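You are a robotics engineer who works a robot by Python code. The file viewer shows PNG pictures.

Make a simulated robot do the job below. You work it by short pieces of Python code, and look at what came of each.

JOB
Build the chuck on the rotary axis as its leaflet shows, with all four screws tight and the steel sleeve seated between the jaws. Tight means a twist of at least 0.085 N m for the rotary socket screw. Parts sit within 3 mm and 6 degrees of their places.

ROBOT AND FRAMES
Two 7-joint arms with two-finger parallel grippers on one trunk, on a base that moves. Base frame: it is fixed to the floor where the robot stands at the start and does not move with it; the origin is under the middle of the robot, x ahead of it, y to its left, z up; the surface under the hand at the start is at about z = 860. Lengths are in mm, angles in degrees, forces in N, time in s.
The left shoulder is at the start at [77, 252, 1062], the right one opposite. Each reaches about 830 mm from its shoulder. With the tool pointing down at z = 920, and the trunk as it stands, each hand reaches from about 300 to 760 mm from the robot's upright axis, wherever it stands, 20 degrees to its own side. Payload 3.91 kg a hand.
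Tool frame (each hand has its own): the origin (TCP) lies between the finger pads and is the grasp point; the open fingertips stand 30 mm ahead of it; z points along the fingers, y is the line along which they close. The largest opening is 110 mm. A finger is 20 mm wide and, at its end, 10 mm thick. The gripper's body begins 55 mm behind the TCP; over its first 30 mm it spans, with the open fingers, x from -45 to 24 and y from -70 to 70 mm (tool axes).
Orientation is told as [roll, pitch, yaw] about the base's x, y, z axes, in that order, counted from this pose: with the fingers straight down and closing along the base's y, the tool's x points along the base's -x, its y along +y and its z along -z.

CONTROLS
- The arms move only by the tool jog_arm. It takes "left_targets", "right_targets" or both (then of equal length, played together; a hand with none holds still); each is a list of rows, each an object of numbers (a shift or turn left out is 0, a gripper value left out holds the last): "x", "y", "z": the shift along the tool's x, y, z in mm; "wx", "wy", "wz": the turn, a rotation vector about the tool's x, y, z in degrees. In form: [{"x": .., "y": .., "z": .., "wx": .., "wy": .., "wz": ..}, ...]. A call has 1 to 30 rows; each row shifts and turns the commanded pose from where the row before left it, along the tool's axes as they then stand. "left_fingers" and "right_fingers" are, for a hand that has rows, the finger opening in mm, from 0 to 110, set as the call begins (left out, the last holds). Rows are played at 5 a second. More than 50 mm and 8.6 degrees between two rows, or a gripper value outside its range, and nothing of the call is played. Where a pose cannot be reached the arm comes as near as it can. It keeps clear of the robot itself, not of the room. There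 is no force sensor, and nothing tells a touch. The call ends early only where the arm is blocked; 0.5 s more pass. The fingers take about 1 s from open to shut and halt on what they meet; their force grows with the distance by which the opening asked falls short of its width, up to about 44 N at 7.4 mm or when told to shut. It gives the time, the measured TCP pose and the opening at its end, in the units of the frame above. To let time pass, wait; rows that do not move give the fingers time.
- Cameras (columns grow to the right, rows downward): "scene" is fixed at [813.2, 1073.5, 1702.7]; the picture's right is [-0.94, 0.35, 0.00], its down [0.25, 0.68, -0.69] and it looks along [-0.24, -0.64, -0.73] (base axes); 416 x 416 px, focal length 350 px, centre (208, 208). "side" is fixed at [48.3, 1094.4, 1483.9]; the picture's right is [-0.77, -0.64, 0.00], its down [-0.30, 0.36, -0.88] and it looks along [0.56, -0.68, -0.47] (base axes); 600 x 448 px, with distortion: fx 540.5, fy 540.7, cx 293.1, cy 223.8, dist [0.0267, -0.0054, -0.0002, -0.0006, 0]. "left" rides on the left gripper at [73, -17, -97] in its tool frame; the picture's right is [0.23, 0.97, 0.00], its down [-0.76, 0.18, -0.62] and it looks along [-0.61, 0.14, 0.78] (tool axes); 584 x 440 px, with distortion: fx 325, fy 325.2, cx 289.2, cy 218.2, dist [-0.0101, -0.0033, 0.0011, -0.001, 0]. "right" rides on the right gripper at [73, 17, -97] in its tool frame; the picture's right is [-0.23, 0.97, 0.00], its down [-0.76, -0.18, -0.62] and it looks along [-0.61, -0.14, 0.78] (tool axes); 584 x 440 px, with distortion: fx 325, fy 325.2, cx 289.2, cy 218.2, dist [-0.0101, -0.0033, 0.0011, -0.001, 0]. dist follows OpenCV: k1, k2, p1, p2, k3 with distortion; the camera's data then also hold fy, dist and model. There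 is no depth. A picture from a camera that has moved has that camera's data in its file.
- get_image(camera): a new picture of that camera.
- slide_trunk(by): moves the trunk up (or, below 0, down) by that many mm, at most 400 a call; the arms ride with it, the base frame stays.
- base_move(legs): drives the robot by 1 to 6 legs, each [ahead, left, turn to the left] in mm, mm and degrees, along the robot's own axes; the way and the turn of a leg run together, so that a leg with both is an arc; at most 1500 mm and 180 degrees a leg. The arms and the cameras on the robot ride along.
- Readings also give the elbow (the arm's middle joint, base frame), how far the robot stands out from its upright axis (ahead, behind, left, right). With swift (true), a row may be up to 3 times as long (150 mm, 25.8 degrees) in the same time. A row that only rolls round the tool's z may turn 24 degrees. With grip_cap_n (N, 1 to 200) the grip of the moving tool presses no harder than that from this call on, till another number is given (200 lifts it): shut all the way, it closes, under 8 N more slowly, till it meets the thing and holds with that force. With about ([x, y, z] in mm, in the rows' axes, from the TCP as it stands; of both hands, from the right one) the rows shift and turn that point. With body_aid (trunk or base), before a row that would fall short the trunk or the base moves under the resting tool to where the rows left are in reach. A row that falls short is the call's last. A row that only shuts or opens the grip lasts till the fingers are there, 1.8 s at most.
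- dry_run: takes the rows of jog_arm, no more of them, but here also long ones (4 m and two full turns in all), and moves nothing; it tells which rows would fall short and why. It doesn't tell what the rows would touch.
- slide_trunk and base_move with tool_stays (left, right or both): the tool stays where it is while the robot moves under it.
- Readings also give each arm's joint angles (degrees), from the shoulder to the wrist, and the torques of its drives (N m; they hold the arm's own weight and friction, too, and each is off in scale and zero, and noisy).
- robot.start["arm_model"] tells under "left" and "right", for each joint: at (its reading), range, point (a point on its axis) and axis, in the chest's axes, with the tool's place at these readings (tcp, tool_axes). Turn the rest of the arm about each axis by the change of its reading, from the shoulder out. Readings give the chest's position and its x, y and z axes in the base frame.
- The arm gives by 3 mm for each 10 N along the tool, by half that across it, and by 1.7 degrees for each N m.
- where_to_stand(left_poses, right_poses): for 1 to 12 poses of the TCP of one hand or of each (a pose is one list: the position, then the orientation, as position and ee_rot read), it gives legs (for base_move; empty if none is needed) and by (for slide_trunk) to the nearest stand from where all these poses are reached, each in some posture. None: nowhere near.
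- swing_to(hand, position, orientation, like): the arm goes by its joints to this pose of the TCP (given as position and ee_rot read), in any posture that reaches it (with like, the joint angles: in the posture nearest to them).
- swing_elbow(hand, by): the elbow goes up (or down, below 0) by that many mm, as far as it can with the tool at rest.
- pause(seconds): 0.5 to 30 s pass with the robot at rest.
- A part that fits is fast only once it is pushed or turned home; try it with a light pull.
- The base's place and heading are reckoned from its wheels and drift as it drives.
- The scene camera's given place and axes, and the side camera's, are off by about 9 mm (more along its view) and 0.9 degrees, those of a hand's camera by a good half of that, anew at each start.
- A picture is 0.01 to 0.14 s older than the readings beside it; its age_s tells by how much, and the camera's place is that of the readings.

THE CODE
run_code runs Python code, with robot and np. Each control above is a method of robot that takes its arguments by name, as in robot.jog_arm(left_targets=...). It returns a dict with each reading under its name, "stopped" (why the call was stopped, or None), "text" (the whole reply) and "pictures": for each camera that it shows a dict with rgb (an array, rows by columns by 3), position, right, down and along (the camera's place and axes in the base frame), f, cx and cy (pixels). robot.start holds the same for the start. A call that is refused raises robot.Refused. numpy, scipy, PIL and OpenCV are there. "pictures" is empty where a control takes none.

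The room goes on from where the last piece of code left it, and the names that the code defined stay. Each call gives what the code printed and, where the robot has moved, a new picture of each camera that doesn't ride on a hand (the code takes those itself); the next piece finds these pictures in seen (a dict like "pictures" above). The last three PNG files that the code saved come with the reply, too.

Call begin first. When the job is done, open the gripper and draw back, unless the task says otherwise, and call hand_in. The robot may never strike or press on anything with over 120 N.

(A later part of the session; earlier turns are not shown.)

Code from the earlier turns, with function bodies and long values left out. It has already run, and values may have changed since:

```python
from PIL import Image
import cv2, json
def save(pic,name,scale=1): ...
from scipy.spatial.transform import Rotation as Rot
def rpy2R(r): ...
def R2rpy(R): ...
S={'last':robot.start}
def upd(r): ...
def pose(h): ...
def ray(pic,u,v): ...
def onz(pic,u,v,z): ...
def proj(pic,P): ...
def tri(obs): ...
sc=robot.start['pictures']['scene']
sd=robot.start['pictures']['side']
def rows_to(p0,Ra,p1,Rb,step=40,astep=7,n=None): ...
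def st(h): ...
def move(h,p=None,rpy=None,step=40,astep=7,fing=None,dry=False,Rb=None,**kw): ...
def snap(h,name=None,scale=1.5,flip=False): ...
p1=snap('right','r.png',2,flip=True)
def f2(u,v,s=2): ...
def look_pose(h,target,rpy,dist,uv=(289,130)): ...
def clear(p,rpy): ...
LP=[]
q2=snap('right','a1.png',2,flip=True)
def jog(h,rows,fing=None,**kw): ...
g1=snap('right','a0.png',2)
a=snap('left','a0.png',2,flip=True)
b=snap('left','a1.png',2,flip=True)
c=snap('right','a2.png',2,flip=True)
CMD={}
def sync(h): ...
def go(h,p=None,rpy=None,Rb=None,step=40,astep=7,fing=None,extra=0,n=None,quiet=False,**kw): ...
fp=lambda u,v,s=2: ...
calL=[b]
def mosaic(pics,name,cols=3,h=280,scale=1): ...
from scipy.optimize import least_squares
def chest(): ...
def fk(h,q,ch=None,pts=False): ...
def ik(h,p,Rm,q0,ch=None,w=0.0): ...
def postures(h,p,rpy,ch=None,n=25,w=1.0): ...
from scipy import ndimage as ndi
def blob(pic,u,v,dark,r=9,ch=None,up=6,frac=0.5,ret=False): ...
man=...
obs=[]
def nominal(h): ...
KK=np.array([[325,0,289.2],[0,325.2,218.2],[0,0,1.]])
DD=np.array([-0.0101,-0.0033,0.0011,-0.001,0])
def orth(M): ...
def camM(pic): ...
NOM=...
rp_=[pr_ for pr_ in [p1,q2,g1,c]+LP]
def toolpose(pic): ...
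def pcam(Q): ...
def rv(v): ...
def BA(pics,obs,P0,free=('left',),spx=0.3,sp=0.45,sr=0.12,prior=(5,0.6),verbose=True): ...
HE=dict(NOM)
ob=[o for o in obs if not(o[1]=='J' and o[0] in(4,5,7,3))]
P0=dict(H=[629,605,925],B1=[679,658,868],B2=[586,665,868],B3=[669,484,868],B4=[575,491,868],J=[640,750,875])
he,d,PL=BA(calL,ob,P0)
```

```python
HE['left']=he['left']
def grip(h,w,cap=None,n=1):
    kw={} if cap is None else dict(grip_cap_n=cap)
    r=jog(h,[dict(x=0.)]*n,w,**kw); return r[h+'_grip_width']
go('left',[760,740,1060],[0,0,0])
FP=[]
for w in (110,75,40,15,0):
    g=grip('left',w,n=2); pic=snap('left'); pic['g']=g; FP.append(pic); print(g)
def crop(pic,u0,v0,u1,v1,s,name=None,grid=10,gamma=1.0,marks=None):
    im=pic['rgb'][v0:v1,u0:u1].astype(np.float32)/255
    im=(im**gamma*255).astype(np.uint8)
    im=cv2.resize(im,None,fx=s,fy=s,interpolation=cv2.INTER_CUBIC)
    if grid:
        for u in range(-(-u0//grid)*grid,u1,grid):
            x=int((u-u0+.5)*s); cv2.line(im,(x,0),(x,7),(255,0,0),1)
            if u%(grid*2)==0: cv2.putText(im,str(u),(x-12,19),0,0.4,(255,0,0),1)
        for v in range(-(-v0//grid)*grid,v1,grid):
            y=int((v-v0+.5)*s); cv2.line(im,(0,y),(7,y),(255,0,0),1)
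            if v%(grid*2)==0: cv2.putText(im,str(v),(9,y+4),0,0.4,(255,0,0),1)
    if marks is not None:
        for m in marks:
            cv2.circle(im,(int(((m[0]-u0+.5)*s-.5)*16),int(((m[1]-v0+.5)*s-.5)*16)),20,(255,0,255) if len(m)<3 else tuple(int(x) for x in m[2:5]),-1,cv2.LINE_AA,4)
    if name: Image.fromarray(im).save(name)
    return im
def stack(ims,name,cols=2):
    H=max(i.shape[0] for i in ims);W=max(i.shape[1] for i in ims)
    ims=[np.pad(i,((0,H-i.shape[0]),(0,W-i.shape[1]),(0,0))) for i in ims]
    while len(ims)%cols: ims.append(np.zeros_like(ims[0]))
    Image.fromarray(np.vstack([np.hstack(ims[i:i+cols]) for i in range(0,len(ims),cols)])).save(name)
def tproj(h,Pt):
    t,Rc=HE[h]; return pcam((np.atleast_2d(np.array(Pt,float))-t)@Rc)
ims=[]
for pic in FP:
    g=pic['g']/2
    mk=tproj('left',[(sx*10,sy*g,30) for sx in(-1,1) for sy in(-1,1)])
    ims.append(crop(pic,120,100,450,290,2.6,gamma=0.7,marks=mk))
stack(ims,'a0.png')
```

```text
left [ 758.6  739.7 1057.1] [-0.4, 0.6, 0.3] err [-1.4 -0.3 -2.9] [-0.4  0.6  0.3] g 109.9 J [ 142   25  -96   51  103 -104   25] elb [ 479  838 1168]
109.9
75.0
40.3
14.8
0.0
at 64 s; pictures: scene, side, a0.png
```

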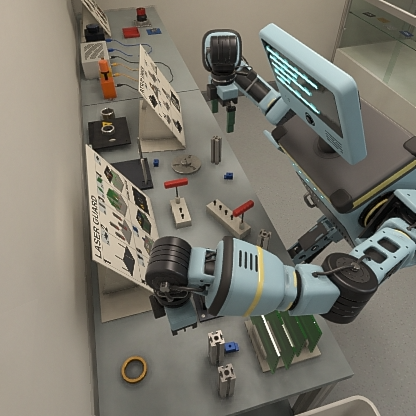

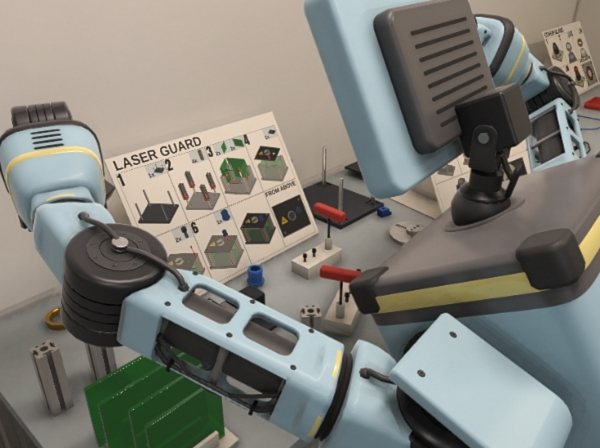

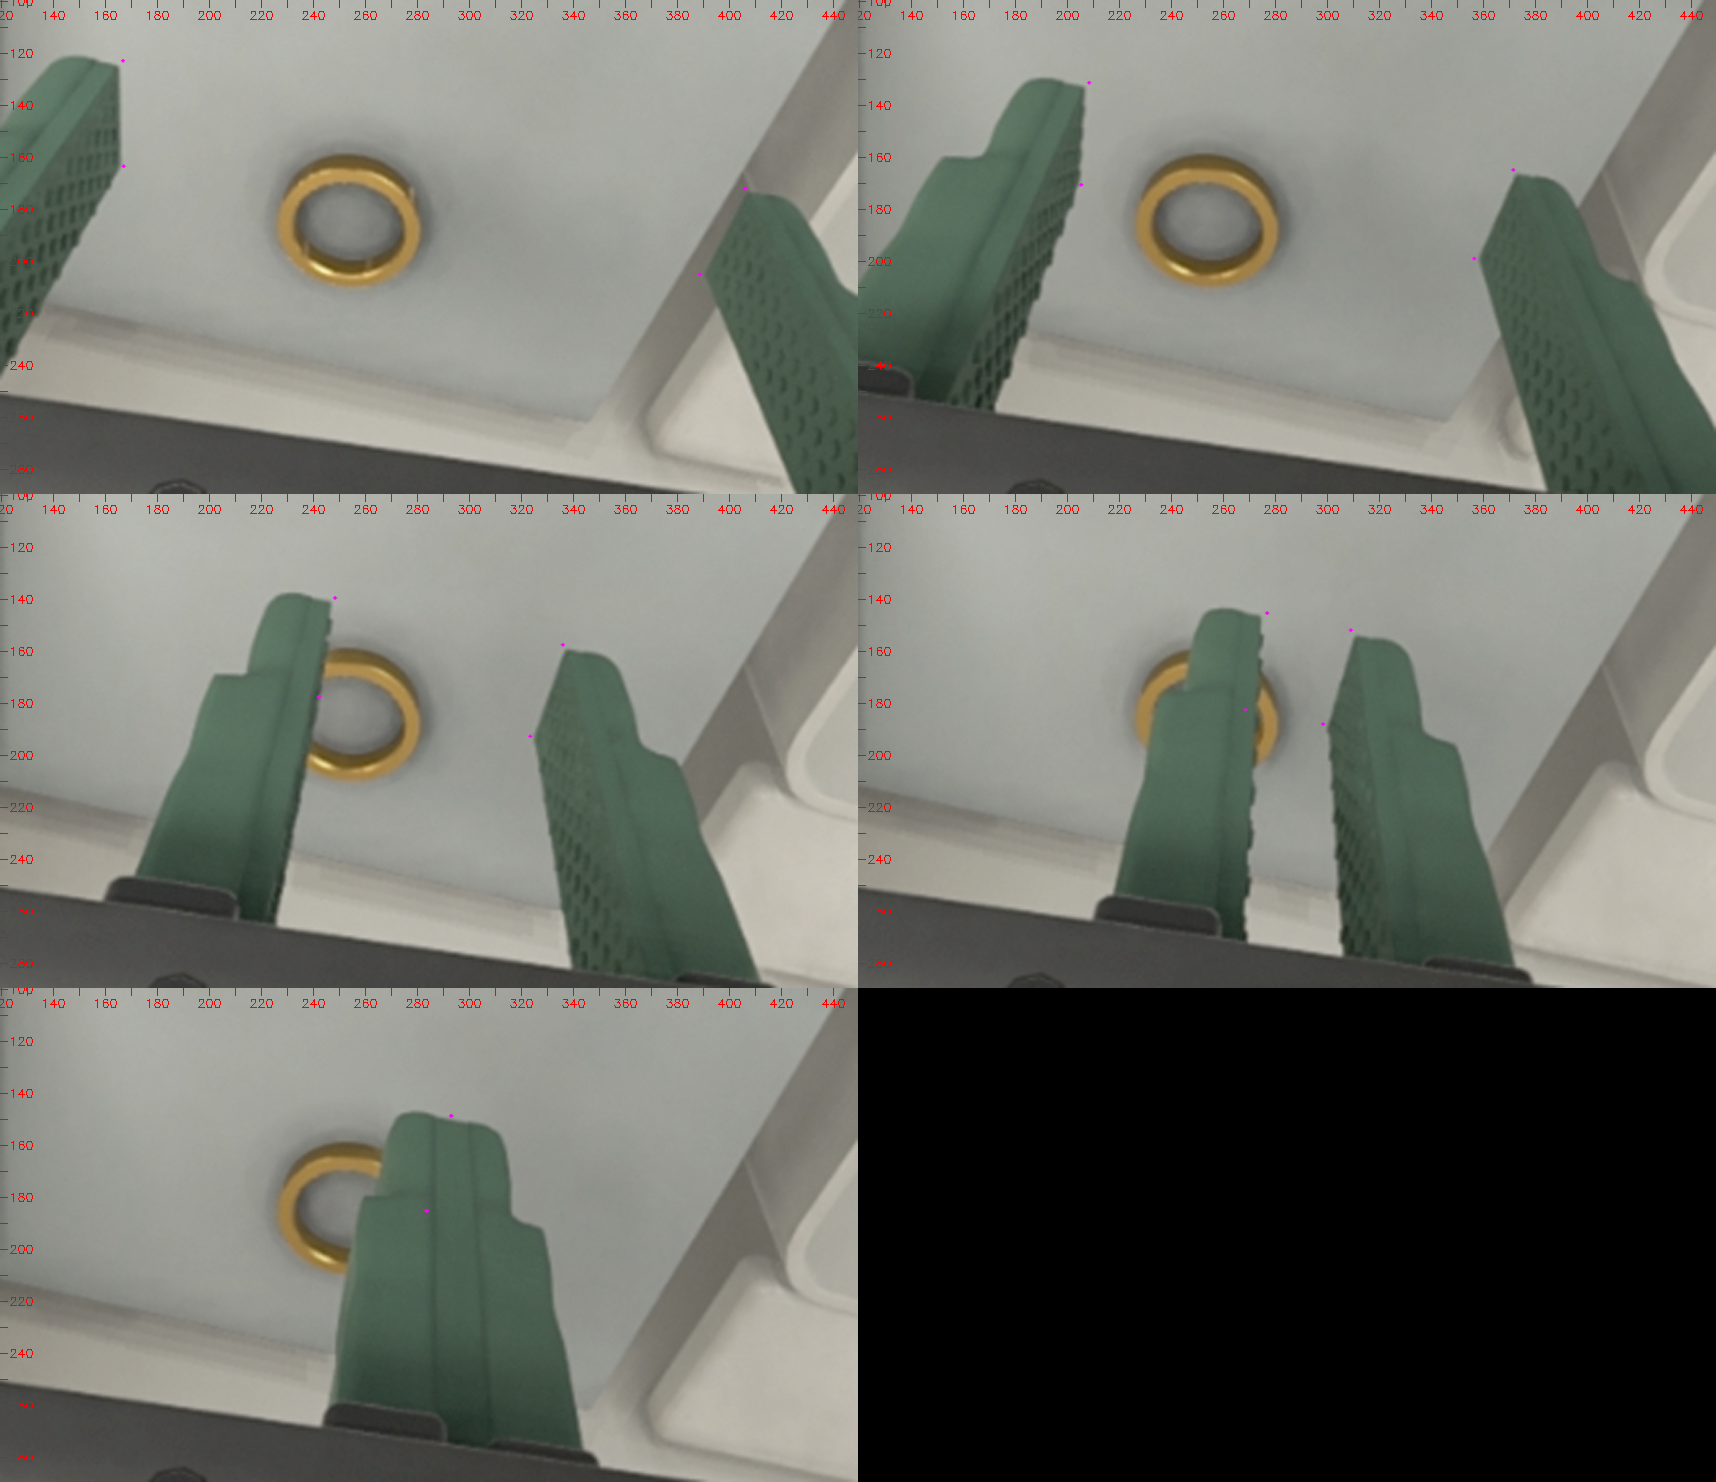

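```python
FO={'left':[(109.9,1,-1,164.9,124.9),(109.9,-1,-1,165.7,163.3),(109.9,1,1,407.2,173.3),(109.9,-1,1,390.3,205.7),
(75,1,-1,206.4,132.6),(75,1,1,372.6,166.4),(75,-1,1,358.3,199.1),(40.3,1,-1,246.8,140.7),(40.3,1,1,337.2,159.5),(40.3,-1,1,324.9,193.3),
(14.8,1,-1,274.5,146.4),(14.8,1,1,310.7,154.1),(14.8,-1,1,299.9,188.7)],'right':[]}
def BA(pics,obs,P0,free=('left',),spx=0.25,sp=0.45,sr=0.1,prior=(5,0.6),verbose=True):
    names=list(P0);n=len(pics);TP=[toolpose(p) for p in pics]
    def unpack(x):
        he=dict(HE);o=0
        for h in free:
            he[h]=(NOM[h][0]+x[o:o+3],rv(x[o+3:o+6])@NOM[h][1]);o+=6
        d=x[o:o+6*n].reshape(n,6);o+=6*n
        return he,d,dict(zip(names,x[o:-2].reshape(-1,3)))
    def f(x):
        he,d,P=unpack(x);cams=[]
        for i in range(n):
            Rt=rv(d[i,3:])@TP[i][1];t=TP[i][0]+d[i,:3];ht,hR=he[pics[i]['hand']]
            cams.append((t+Rt@ht,Rt@hR))
        Q=np.array([(P[k]-cams[i][0])@cams[i][1] for i,k,u,v in obs])
        res=((pcam(Q)-np.array([(u,v) for i,k,u,v in obs]))/spx).ravel()
        pri=[np.r_[x[6*j:6*j+3]/prior[0],x[6*j+3:6*j+6]/prior[1]] for j in range(len(free))]
        fo=[]
        for h in free:
            if FO[h]:
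                F=np.array(FO[h]);Pt=np.c_[F[:,1]*(10+x[-2]),F[:,2]*(F[:,0]/2+x[-1]),np.full(len(F),30.)]
                fo.append(((pcam((Pt-he[h][0])@he[h][1])-F[:,3:])/0.6).ravel())
        return np.r_[res,(d[:,:3]/sp).ravel(),(d[:,3:]/sr).ravel(),np.ravel(pri),x[-2:],np.concatenate(fo) if fo else []]
    x0=np.r_[np.zeros(6*len(free)+6*n),np.ravel([P0[k] for k in names]),0,0]
    s=least_squares(f,x0,loss='soft_l1',f_scale=2)
    he,d,P=unpack(s.x); e=s.fun[:2*len(obs)].reshape(-1,2)*spx
    sd=np.sqrt(np.diag(np.linalg.pinv(s.jac.T@s.jac)))
    if verbose:
        print('rms px',np.sqrt((e**2).mean()),'pose corr rms',d[:,:3].std(),d[:,3:].std(),'fing',s.x[-2:])
        print('he',s.x[:6*len(free)],'sd',sd[:6*len(free)])
        print('bad',[(o[0],o[1],np.round(ee,1)) for o,ee in zip(obs,e) if np.abs(ee).max()>0.8])
        for k,sk in zip(names,sd[6*len(free)+6*n:-2].reshape(-1,3)): print(k,P[k],sk)
    return he,d,P
he,d,PL=BA(calL,ob,P0); HE['left']=he['left']; print(HE['left'][0])
def cam(pic):
    if 'cam' in pic: return pic['cam']
    t,Rt=toolpose(pic);ht,hR=HE[pic['hand']]
    return t+Rt@ht,Rt@hR
def W2P(pic,P):
    t,Rc=cam(pic); return pcam((np.atleast_2d(np.array(P,float))-t)@Rc)
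def und(u,v):
    p=cv2.undistortPoints(np.array([[[u,v]]],float),KK,DD)[0,0]; d=np.array([p[0],p[1],1.]); return d/np.linalg.norm(d)
def RAY(pic,u,v):
    t,Rc=cam(pic); return t,Rc@und(u,v)
def ONZ(pic,u,v,z):
    o,d=RAY(pic,u,v); return o+d*(z-o[2])/d[2]
def TRI(obs):
    A=np.zeros((3,3));b=np.zeros(3);rs=[]
    for pic,u,v in obs:
        o,d=RAY(pic,u,v);M=np.eye(3)-np.outer(d,d);A+=M;b+=M@o;rs.append((o,M))
    p=np.linalg.solve(A,b)
    return p,[round(float(np.linalg.norm(M@(p-o))),2) for o,M in rs]
print(TRI([(FP[0],253.5,187),(calL[4],879.5-584,514-280),(calL[5],1535-1168,541-280),(calL[7],1083-584,782-560)]))
print([ONZ(FP[0],u,v,870) for u,v in [(226,186),(281,188),(232,186),(275,188)]])
print('table corner',TRI([(FP[0],347,261),(a,*fp(533,381))]))
grip('left',110)
```

```text
rms px 0.06119271362614705 pose corr rms 0.2920349720259573 0.03248459874563739 fing [-0.32  0.78]
he [ 3.16 -0.46 -4.71 -0.55 -0.58  0.35] sd [0.51 0.38 0.51 0.11 0.14 0.13]
bad []
H [629.45 605.97 925.44] [0.28 0.25 0.6 ]
B1 [681.7  660.08 869.72] [0.48 0.4  1.17]
B2 [585.97 667.19 869.75] [0.41 0.39 1.05]
B3 [668.31 485.01 870.15] [0.47 0.52 1.05]
B4 [572.71 492.97 870.94] [0.5  1.1  1.87]
J [648.97 761.25 881.5 ] [0.56 0.8  1.33]
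[  76.01  -17.65 -102.16]
(array([878.22, 730.84, 867.59]), [0.96, 0.18, 1.93, 2.41])
[array([881.99, 701.24, 870.  ]), array([871.61, 758.59, 870.  ]), array([880.6 , 707.43, 870.  ]), array([873.03, 752.36, 870.  ])]
table corner (array([975.44, 871.29, 856.23]), [0.13, 0.13])
at 65 s; pictures: scene, side
```

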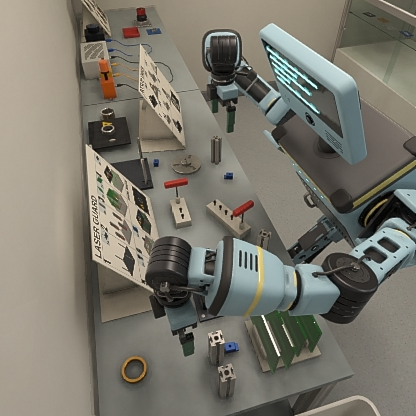

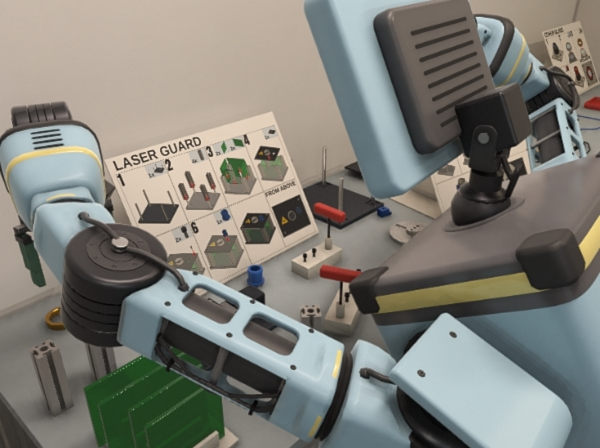

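```python
print('leaflet corner',TRI([(a,*fp(915,762)),(b,*fp(725,491))]))
print(tri([(sd,105,159),(sc,92,260)]),tri([(sd,168,311),(sc,173.5,305)]),tri([(sd,273,112),(sc,86,145)]))
print('panel',TRI([(b,*fp(357,702)),(calL[4],959-584,356-280)]),'extr',TRI([(a,*fp(568,741)),(calL[4],965-584,501-280),(calL[6],553,738-560)]))
def dry(h,p,rpy,frm=None):
    p0,Ra=CMD[h]; rows=[]
    for pp,rr in zip(p,rpy):
        Rb=rpy2R(rr); rows+=rows_to(p0,Ra,pp,Rb,60,20); p0,Ra=np.array(pp,float),Rb
    print(robot.dry_run(**{h+'_targets':rows[:30]})['text'])
dry('left',[[860,735,960],[877,730,893]],[[0,0,0]]*2)
dry('left',[[860,735,960],[870,730,893]],[[0,-15,0]]*2)
print(robot.where_to_stand(left_poses=[[877,730,893,0,0,0],[877,730,960,0,0,0],[629,606,1000,0,0,0],[629,606,930,0,0,0]])['text'])
```

```text
leaflet corner (array([742.47, 596.76, 864.77]), [0.09, 0.09])
(array([ 887.65,  611.71, 1131.17]), [7.16, 7.16]) (array([742.54, 623.65, 872.83]), [7.4, 7.4]) (array([ 850.44,  205.6 , 1127.41]), [13.21, 13.21])
panel (array([567.39, 701.28, 974.55]), [0.94, 0.94]) extr (array([688.  , 766.05, 968.36]), [1.1, 3.04, 1.96])
left hand would fall short: row 2, 3, 5 (row 2: the arm is stretched; short by 18.0 mm and 0.0 degrees; no clear posture reaches the last pose from here; it does with the base 100.0 mm ahead and 0.0 to the left; it does with the tool turned by [0.0, -30.0, 0.0] degrees about the base axes; with body_aid the robot looks for a place from which the rows are in reach)
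every row is in reach
legs: [[75.0, 0.0, 0.0], [0.0, 0.0, -30.0]]
by: 0.0
at 65 s; pictures: scene, side
```

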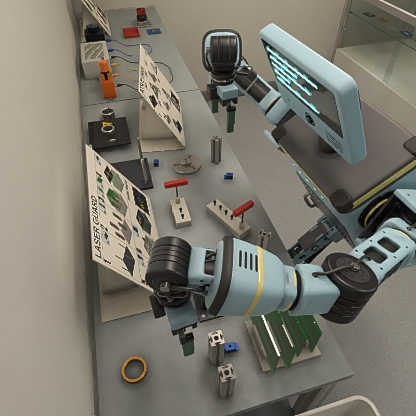

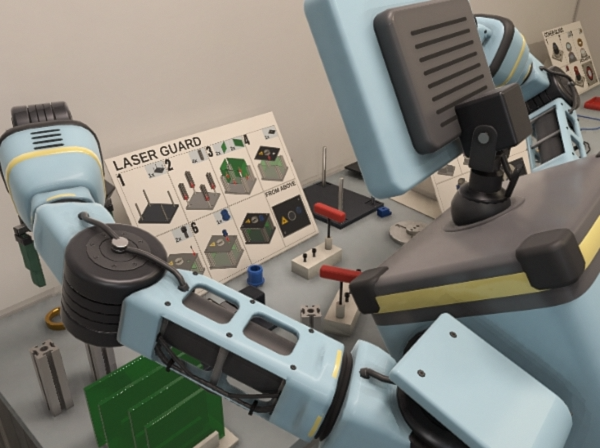

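```python
def base(legs,**kw):
    r=upd(robot.base_move(legs=legs,**kw)); print(r['stopped'],r['robot x, y, heading'],r['time_s'],[l for l in r['text'].split('\n') if ':' not in l or 'bump' in l or 'slow' in l or 'short' in l]); sync('left');sync('right'); return r
go('left',[720,740,1060],[0,0,0])
r=base([[75,0,0]])
st('left')
dry('left',[[860,735,960],[877,730,893]],[[0,0,0]]*2)
```

```text
left [ 719.2  740.8 1058.8] [-0.1, 0.1, 0.1] err [-0.8  0.8 -1.2] [-0.1  0.1  0.1] g 109.6 J [ 145   33  -96   67  105 -103   34] elb [ 457  881 1172]
None [184.5, 469.9, 1.1] 67.2 []
left [794.7, 742.7, 1058.0] [-0.1, 0.4, 0.2] grip 109.6 J [144.6, 33.1, -96.3, 66.7, 105.2, -103.1, 33.6] t 67.2
every row is in reach
at 67 s; pictures: scene, side
```

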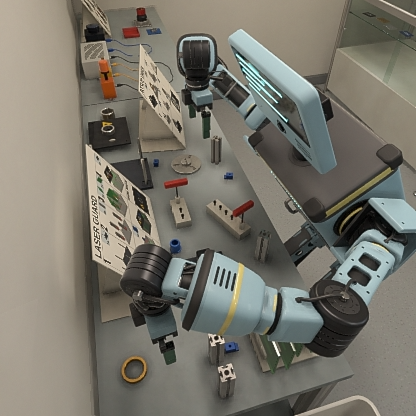

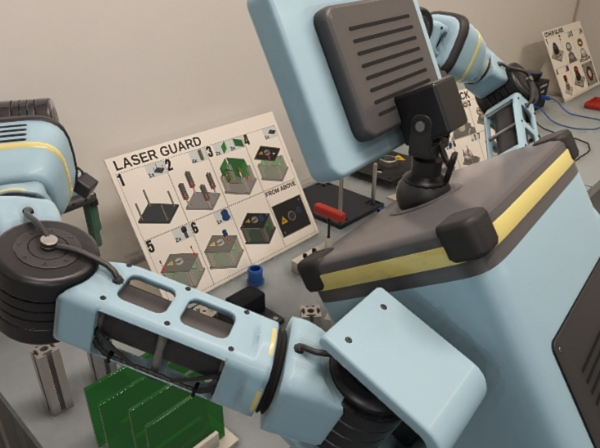

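```python
go('left',[850,740,990],[0,0,15],fing=85)
r1=snap('left')
go('left',[872,732,945],[0,0,0])
r2=snap('left')
for p in (r1,r2): print(W2P(p,[877,730,870]))
stack([crop(r1,200,60,380,220,4.5),crop(r2,200,60,380,220,4.5)],'a0.png')
```

```text
left [847.9 740.3 991.8] [0.0, 0.1, 15.2] err [-2.1  0.3  1.8] [-0.03  0.1   0.2 ] g 85.1 J [137  26 -98  52 101 -97  41] elb [ 561  844 1139]
left [871.6 731.6 946.4] [-0.1, 0.3, -0.2] err [-0.4 -0.4  1.4] [-0.1  0.3 -0.2] g 85.1 J [131  20 -97  43  99 -94  21] elb [ 576  814 1110]
[[256.38 129.89]]
[[282.76 137.57]]
at 70 s; pictures: scene, side, a0.png
```

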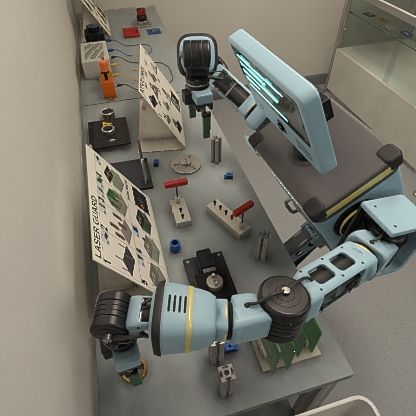

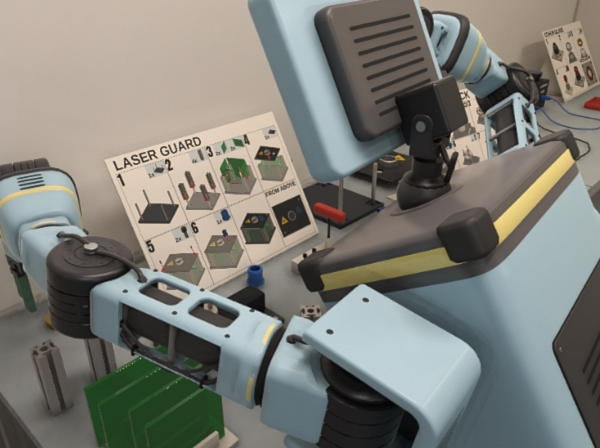

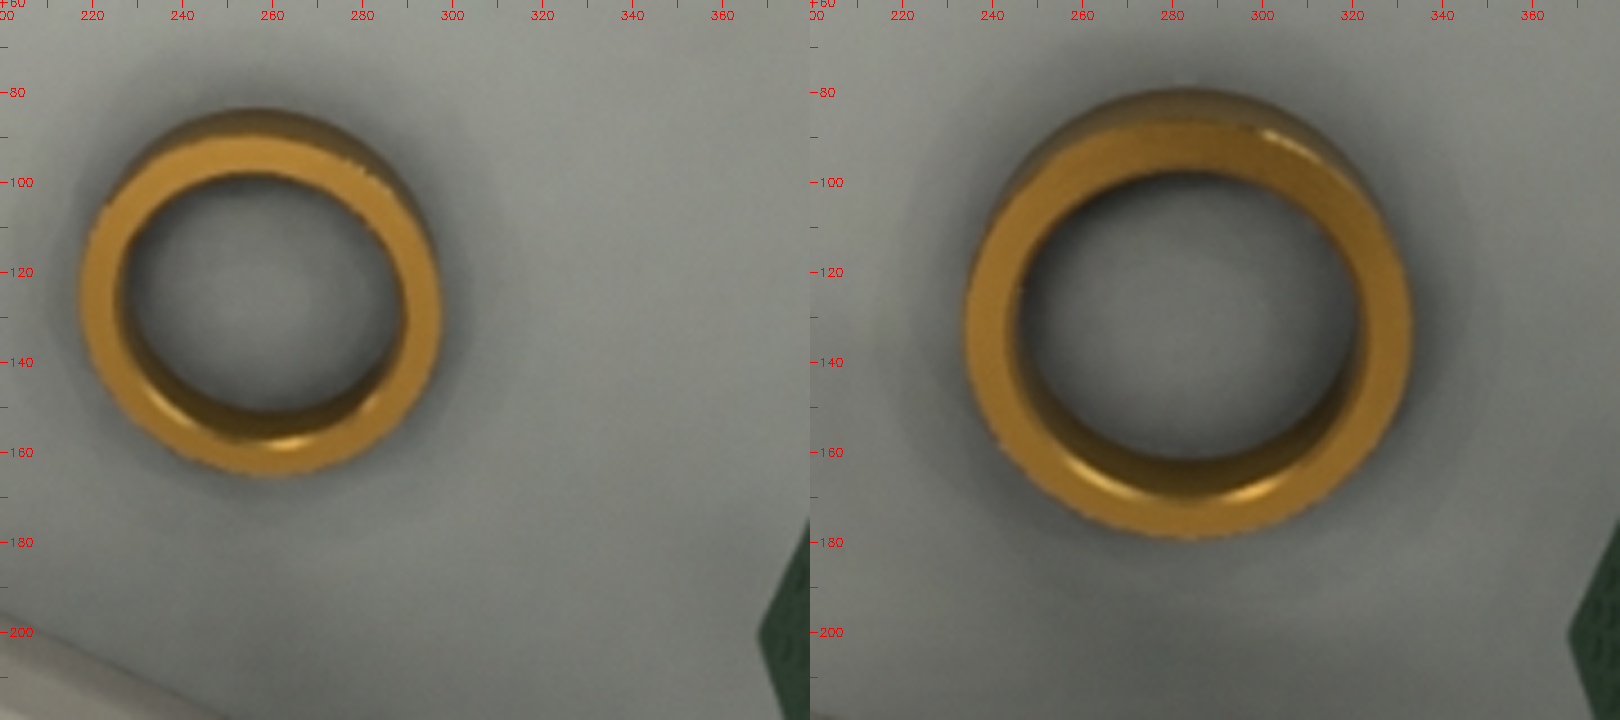

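```python
def circ(c,r,a0=0,a1=360,n=36,R=None):
    a=np.radians(np.linspace(a0,a1,n,endpoint=(a1-a0)<360))
    P=np.c_[np.cos(a),np.sin(a),0*a];T=np.c_[-np.sin(a),np.cos(a),0*a]
    if R is not None: P=P@R.T;T=T@R.T
    return np.array(c,float)+r*P,T
def seg(p,q,n=8,m=0.12):
    p=np.array(p,float);q=np.array(q,float);s=np.linspace(m,1-m,n)[:,None]
    return p+(q-p)*s,np.tile((q-p)/np.linalg.norm(q-p),(n,1))
def chan(pic,c):
    key='ch_'+c
    if key not in pic:
        f=pic['rgb'].astype(np.float32)
        g={'g':f.mean(2),'rb':f[...,0]-f[...,2],'br':f[...,2]-f[...,0],'r':f[...,0],'b':f[...,2],'rg':f[...,0]-f[...,1],'log':60*np.log(f.mean(2)+10)}[c]
        pic[key]=ndi.spline_filter(ndi.gaussian_filter(g,0.5),3)
    return pic[key]
def findedge(pic,uv,nr,w,c,pol):
    s=np.arange(-w-.5,w+.51,0.125); g=chan(pic,c); tg=np.c_[-nr[:,1],nr[:,0]]; V=0
    for o in (-0.8,0,0.8):
        X=uv[:,None,:]+nr[:,None,:]*s[None,:,None]+o*tg[:,None,:]
        V=V+ndi.map_coordinates(g,[X[...,1],X[...,0]],order=3,prefilter=False,mode='nearest')/3
    G=V[:,8:]-V[:,:-8]; ss=s[4:-4]
    G=np.abs(G) if pol==0 else G*pol
    k=G.argmax(1); val=G.max(1); ok=(k>0)&(k<len(ss)-1)
    return uv+nr*ss[k][:,None],val*ok
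def fitedges(model,x0,ws=(4,2.5,1.5),thr=3,prior=None,show=None,verbose=True):
    # model(x)-> list of (pic,uv,uv2,channel,pol); normal = tangent turned so that it is outward for ccw (seen from above) curves
    x=np.array(x0,float);x00=x.copy()
    for w in ws:
        M=model(x);E=[]
        for pic,uv,uv2,c,pol in M:
            t=uv2-uv;t/=np.linalg.norm(t,axis=1)[:,None];nr=np.c_[-t[:,1],t[:,0]]
            e,val=findedge(pic,uv,nr,w,c,pol)
            ins=(uv[:,0]>3)&(uv[:,0]<580)&(uv[:,1]>3)&(uv[:,1]<436)
            E.append((e,nr,(val>thr)&ins))
        def f(x):
            r=np.concatenate([(((m[1]-e)*nr).sum(1))[ok] for m,(e,nr,ok) in zip(model(x),E)])
            return r if prior is None else np.r_[r,0.3*(x-x00)/np.array(prior)]
        s=least_squares(f,x,loss='cauchy',f_scale=0.5);x=s.x
    ne=sum(ok.sum() for _,_,ok in E);res=s.fun[:ne]
    if verbose: print('fit',x,'n',ne,'med',round(float(np.median(np.abs(res))),2),'inl',round(float((np.abs(res)<0.6).mean()),2))
    if show:
        ims=[];M=model(x);pics=[]
        for m in M:
            if not any(m[0] is p for p in pics): pics.append(m[0])
        for p in pics:
            uv=np.vstack([m[1] for m in M if m[0] is p]); 
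            ee=np.vstack([e[ok] for m,(e,nr,ok) in zip(M,E) if m[0] is p])
            lo=np.clip(uv.min(0)-14,0,[570,430]).astype(int);hi=np.clip(uv.max(0)+14,10,[584,440]).astype(int)
            sc_=min(8,(800 if len(pics)>1 else 1000)/max(hi-lo))
            ims.append(crop(p,lo[0],lo[1],hi[0],hi[1],sc_,gamma=0.8,marks=[(*q,0,255,0) for q in ee]+[tuple(q) for q in uv]))
        stack(ims,show,cols=min(2,len(ims)))
    return x
def E_(pic,PT,c='g',pol=0,tool=False):
    P,T=PT
    f=(lambda Q:tproj(pic['hand'],Q)) if tool else (lambda Q:W2P(pic,Q))
    return (pic,f(P),f(P+0.05*T),c,pol)
def azim(pic,c):
    t,_=cam(pic); return np.degrees(np.arctan2(t[1]-c[1],t[0]-c[0]))
def ringm(x):
    out=[]
    for p in (r1,r2):
        A=azim(p,[877,730]);c0=x[:3];c1=[x[0],x[1],x[2]-x[5]]
        out+=[E_(p,circ(c0,x[3],A+90,A+270,20),'rb',-1),E_(p,circ(c0,x[4],A-80,A+80,20),'rb',1),E_(p,circ(c1,x[3],A-50,A+50,12),'g',1),E_(p,circ(c1,x[4],A+130,A+230,12),'g',-1)]
    return out
xr=fitedges(ringm,[875.5,730.5,871,29,22.5,10],show='a0.png')
```

```text
fit [873.96 729.93 875.38  28.39  22.27  11.25] n 128 med 0.16 inl 1.0
at 70 s; pictures: a0.png
```

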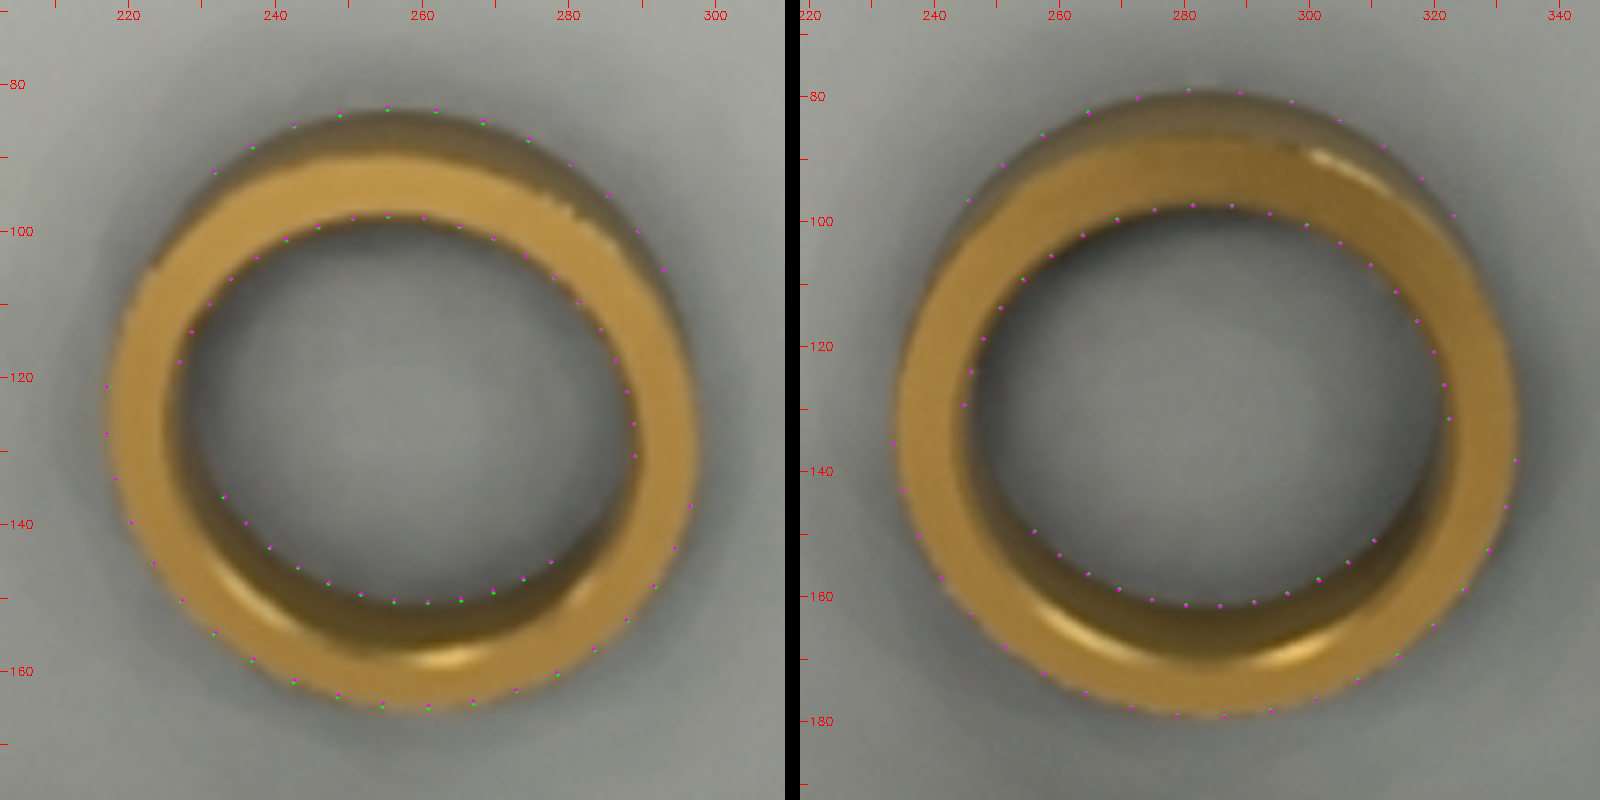

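```python
for i,pic in enumerate(calL):
    t,Rt=toolpose(pic);Rt=rv(d[i,3:])@Rt;t=t+d[i,:3];pic['cam']=(t+Rt@HE['left'][0],Rt@HE['left'][1])
use=[calL[i] for i in (1,2,4,6,7,8)]
def spm(x):
    out=[]
    for p in use:
        A=azim(p,x[:2]); out+=[E_(p,circ(x[:3],x[3],A+100,A+260,20),'g',-1)]
    return out
xs=fitedges(spm,[629.4,606,925.4,22])
ims=[]
for p in use+[calL[5],calL[3]]:
    u,v=W2P(p,xs[:3])[0].astype(int)
    ims.append(crop(p,u-45,v-50,u+45,v+40,4.6,gamma=0.7,marks=W2P(p,circ(xs[:3],xs[3])[0])))
stack(ims,'a0.png',4)
```

```text
fit [629.45 605.98 925.31  21.27] n 119 med 0.12 inl 0.97
at 70 s; pictures: a0.png
```

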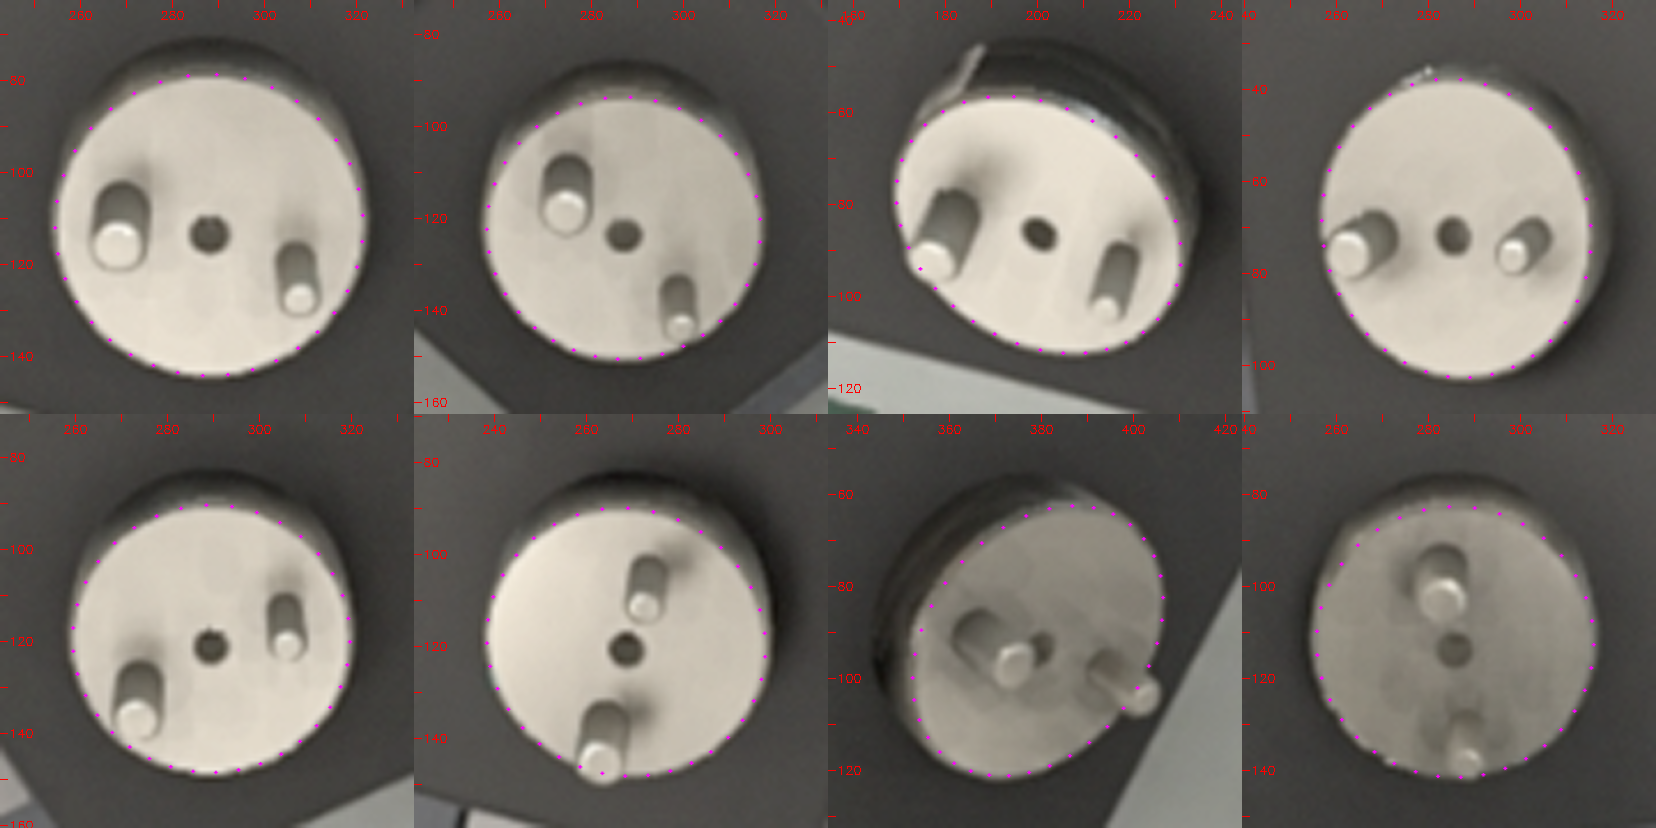

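```python
allv=use+[calL[5],calL[3]]
def mz(k,x,y):
    p=allv[k];u,v=W2P(p,xs[:3])[0].astype(int)
    return (p,u-45+(x-414*(k%4)+.5)/4.6-.5,v-50+(y-414*(k//4)+.5)/4.6-.5)
PB=TRI([mz(0,118,246),mz(1,565,212),mz(3,1350,254),mz(4,136,720),mz(5,600,764),mz(6,1015,665),mz(7,1442,600)])
PS=TRI([mz(0,300,299),mz(1,681,327),mz(2,1106,308),mz(3,1512,256),mz(4,288,645),mz(5,645,607),mz(6,1140,696)])
print(PB,PS,np.linalg.norm(PB[0]-PS[0]),np.degrees(np.arctan2(*(PS[0]-PB[0])[1::-1])))
ax=(PL['B1']+PL['B2']-PL['B3']-PL['B4']);print(np.degrees(np.arctan2(ax[1],ax[0])))
ROTYAW=np.degrees(np.arctan2(ax[1],ax[0]))
def Rz(a): return rv([0,0,a])
def hm(x):
    out=[];Rr=Rz(ROTYAW);c=np.array([x[0],x[1],x[2]])
    C=[c+Rr@np.array(q) for q in [(x[3],-x[4],0),(x[3],x[4],0),(-x[3],x[4],0),(-x[3],-x[4],0)]]
    for p in [calL[i] for i in (0,1,2,3,6,7,8)]:
        t,_=cam(p)
        for k in range(4):
            a_,b_=C[k],C[(k+1)%4];n_=(a_+b_)/2-c
            if (t-(a_+b_)/2)@n_<0: out.append(E_(p,seg(a_,b_,8),'log',1))
    return out
print(TRI([(calL[0],276,169),(calL[1],911-584,170),(calL[3],343,433-280),(calL[8],1514-1168,628-560)]))
xh=fitedges(hm,[629.4,606,908,42,42],ws=(5,3,1.5),show='a0.png')
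```

```text
(array([628.42, 593.54, 939.14]), [0.13, 0.17, 0.37, 0.13, 0.31, 0.29, 0.25]) (array([630.45, 618.33, 938.37]), [0.25, 0.37, 0.02, 0.16, 0.16, 0.17, 0.3]) 24.883444882677104 85.31619919537698
85.63816068871624
(array([633.82, 639.23, 966.63]), [3.94, 10.73, 40.54, 35.2])
fit [629.27 605.85 906.82  44.09  44.06] n 151 med 0.13 inl 0.94
at 70 s; pictures: none, as the robot has not moved
```

```python
def fine(h,p,rpy=None,Rb=None,tol=0.8,it=2,**kw):
    # go to p, then trim by the readings
    p=np.array(p,float)
    if Rb is None: Rb=CMD[h][1] if rpy is None else rpy2R(rpy)
    r=go(h,p,Rb=Rb,quiet=True,**kw)
    for k in range(it):
        e=pose(h)[0]-p
        if np.abs(e).max()<tol or r.get('bad'): break
        r=go(h,CMD[h][0]-e*0.8,Rb=Rb,quiet=True,extra=1)
    pm,Rm=pose(h)
    print(h,pm,r[h+'_ee_rot'],'err',pm-p,'cmd',CMD[h][0]-p,'g',r[h+'_grip_width'],'J',np.round(r[h+'_joint angles']).astype(int))
    return r
fine('left',[875.5,730.3,908],[0,0,0],fing=78,step=15)
r3=snap('left')
def ringm3(x,p=None):
    p=r3;A=azim(p,x[:2]);c0=x[:3];c1=[x[0],x[1],x[2]-x[4]]
    return [E_(p,circ(c0,29,A+110,A+250,20),'rb',-1),E_(p,circ(c0,x[3],A-80,A+80,20),'rb',1),E_(p,circ(c1,29,A-50,A+50,12),'g',1),E_(p,circ(c1,x[3],A+130,A+230,12),'g',-1)]
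xr=fitedges(ringm3,[875.5,730.3,871.5,22.7,11.5],show='a0.png')
t,Rt=toolpose(r3);print(Rt.T@(xr[:3]-t))
```

```text
left [874.7 730.4 907.8] [0.0, 0.0, 0.1] err [-0.8  0.1 -0.2] cmd [-0.96  0.16  0.  ] g 77.9 J [ 129   20 -100   43  100  -90   22]
numpy/_core/fromnumeric.py:3860: RuntimeWarning: Mean of empty slice.
  return _methods._mean(a, axis=axis, dtype=dtype,
numpy/_core/_methods.py:144: RuntimeWarning: invalid value encountered in scalar divide
  ret = ret.dtype.type(ret / rcount)
code31:41: RuntimeWarning: Mean of empty slice.
  if verbose: print('fit',x,'n',ne,'med',round(float(np.median(np.abs(res))),2),'inl',round(float((np.abs(res)<0.6).mean()),2))
fit [875.5 730.3 871.5  22.7  11.5] n 0 med nan inl nan
[-1.59  0.79 36.54]
at 71 s; pictures: scene, side, a0.png
```

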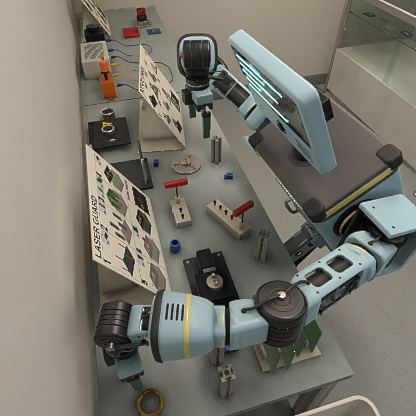

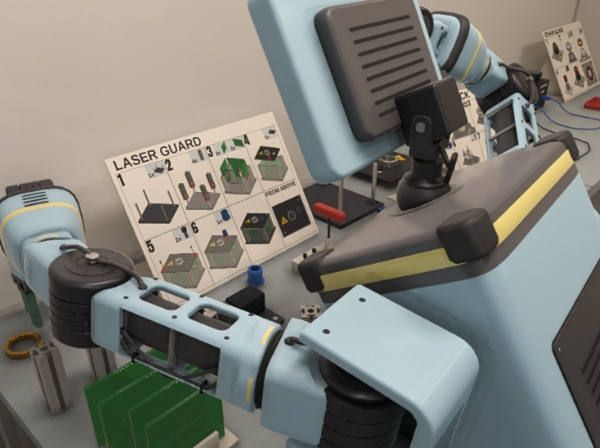

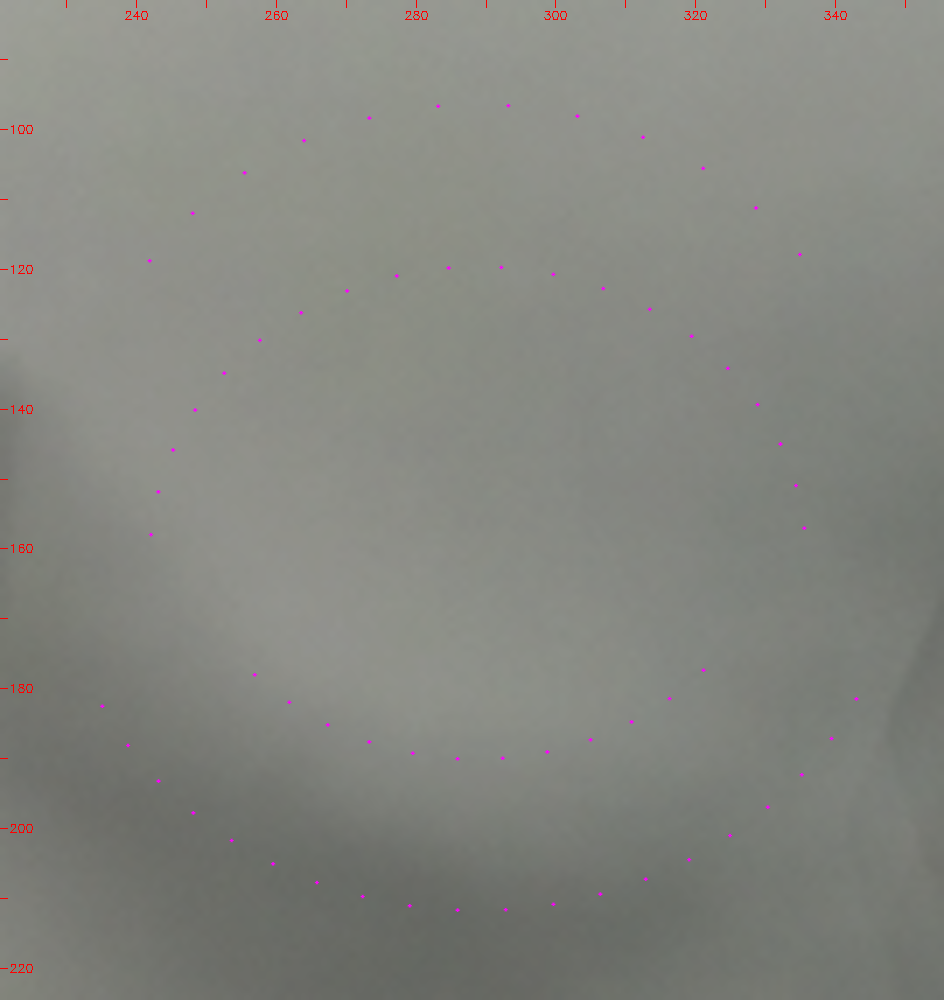

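```python
print(S['last']['text'])
save(r3,'a0.png',2)
r4=snap('left','a1.png',2)
s2=seen['scene'];print(onz(s2,150,402,868),onz(sc,134,370,868))
Image.fromarray(s2['rgb'][290:416,60:260]).resize((1200,756),Image.LANCZOS).save('a2.png')
```

```text
time_s: 71.1
left_position: [874.7, 730.4, 907.8]
left_ee_rot: [0.0, 0.0, 0.1]
left_grip_width: 77.9
left_joint angles: [129.0, 20.5, -99.5, 43.4, 99.6, -89.8, 21.5]
left_joint torques: [20.78, -0.02, 6.09, -0.82, -0.04, 0.02, 0.05]
left_elbow: [576.4, 815.3, 1093.9]
right_position: [521.1, 192.7, 1149.0]
right_ee_rot: [0.1, 0.2, 1.0]
right_grip_width: 109.7
right_joint angles: [163.6, 60.2, -82.4, 118.9, 132.6, -115.0, 70.2]
right_joint torques: [10.39, -4.91, 4.87, -5.41, -0.24, -0.07, -0.07]
right_elbow: [410.8, -53.4, 1192.5]
left joints allow a turn about the tool's z of: [190.0, -150.0]
trunk travel left (down, up): [-326.0, 189.0]
robot x, y, heading: [184.8, 469.9, 1.1]
stands out: [741.0, 312.0, 410.0, 595.0]
chest position: [246.4, 468.8, 1071.8]
chest axes: [[0.8453, 0.0141, -0.534], [-0.0166, 0.9999, 0.0], [0.534, 0.0089, 0.8455]]
[856.07 830.41 868.  ] [874.36 753.27 868.  ]
at 71 s; pictures: a0.png, a1.png, a2.png
```

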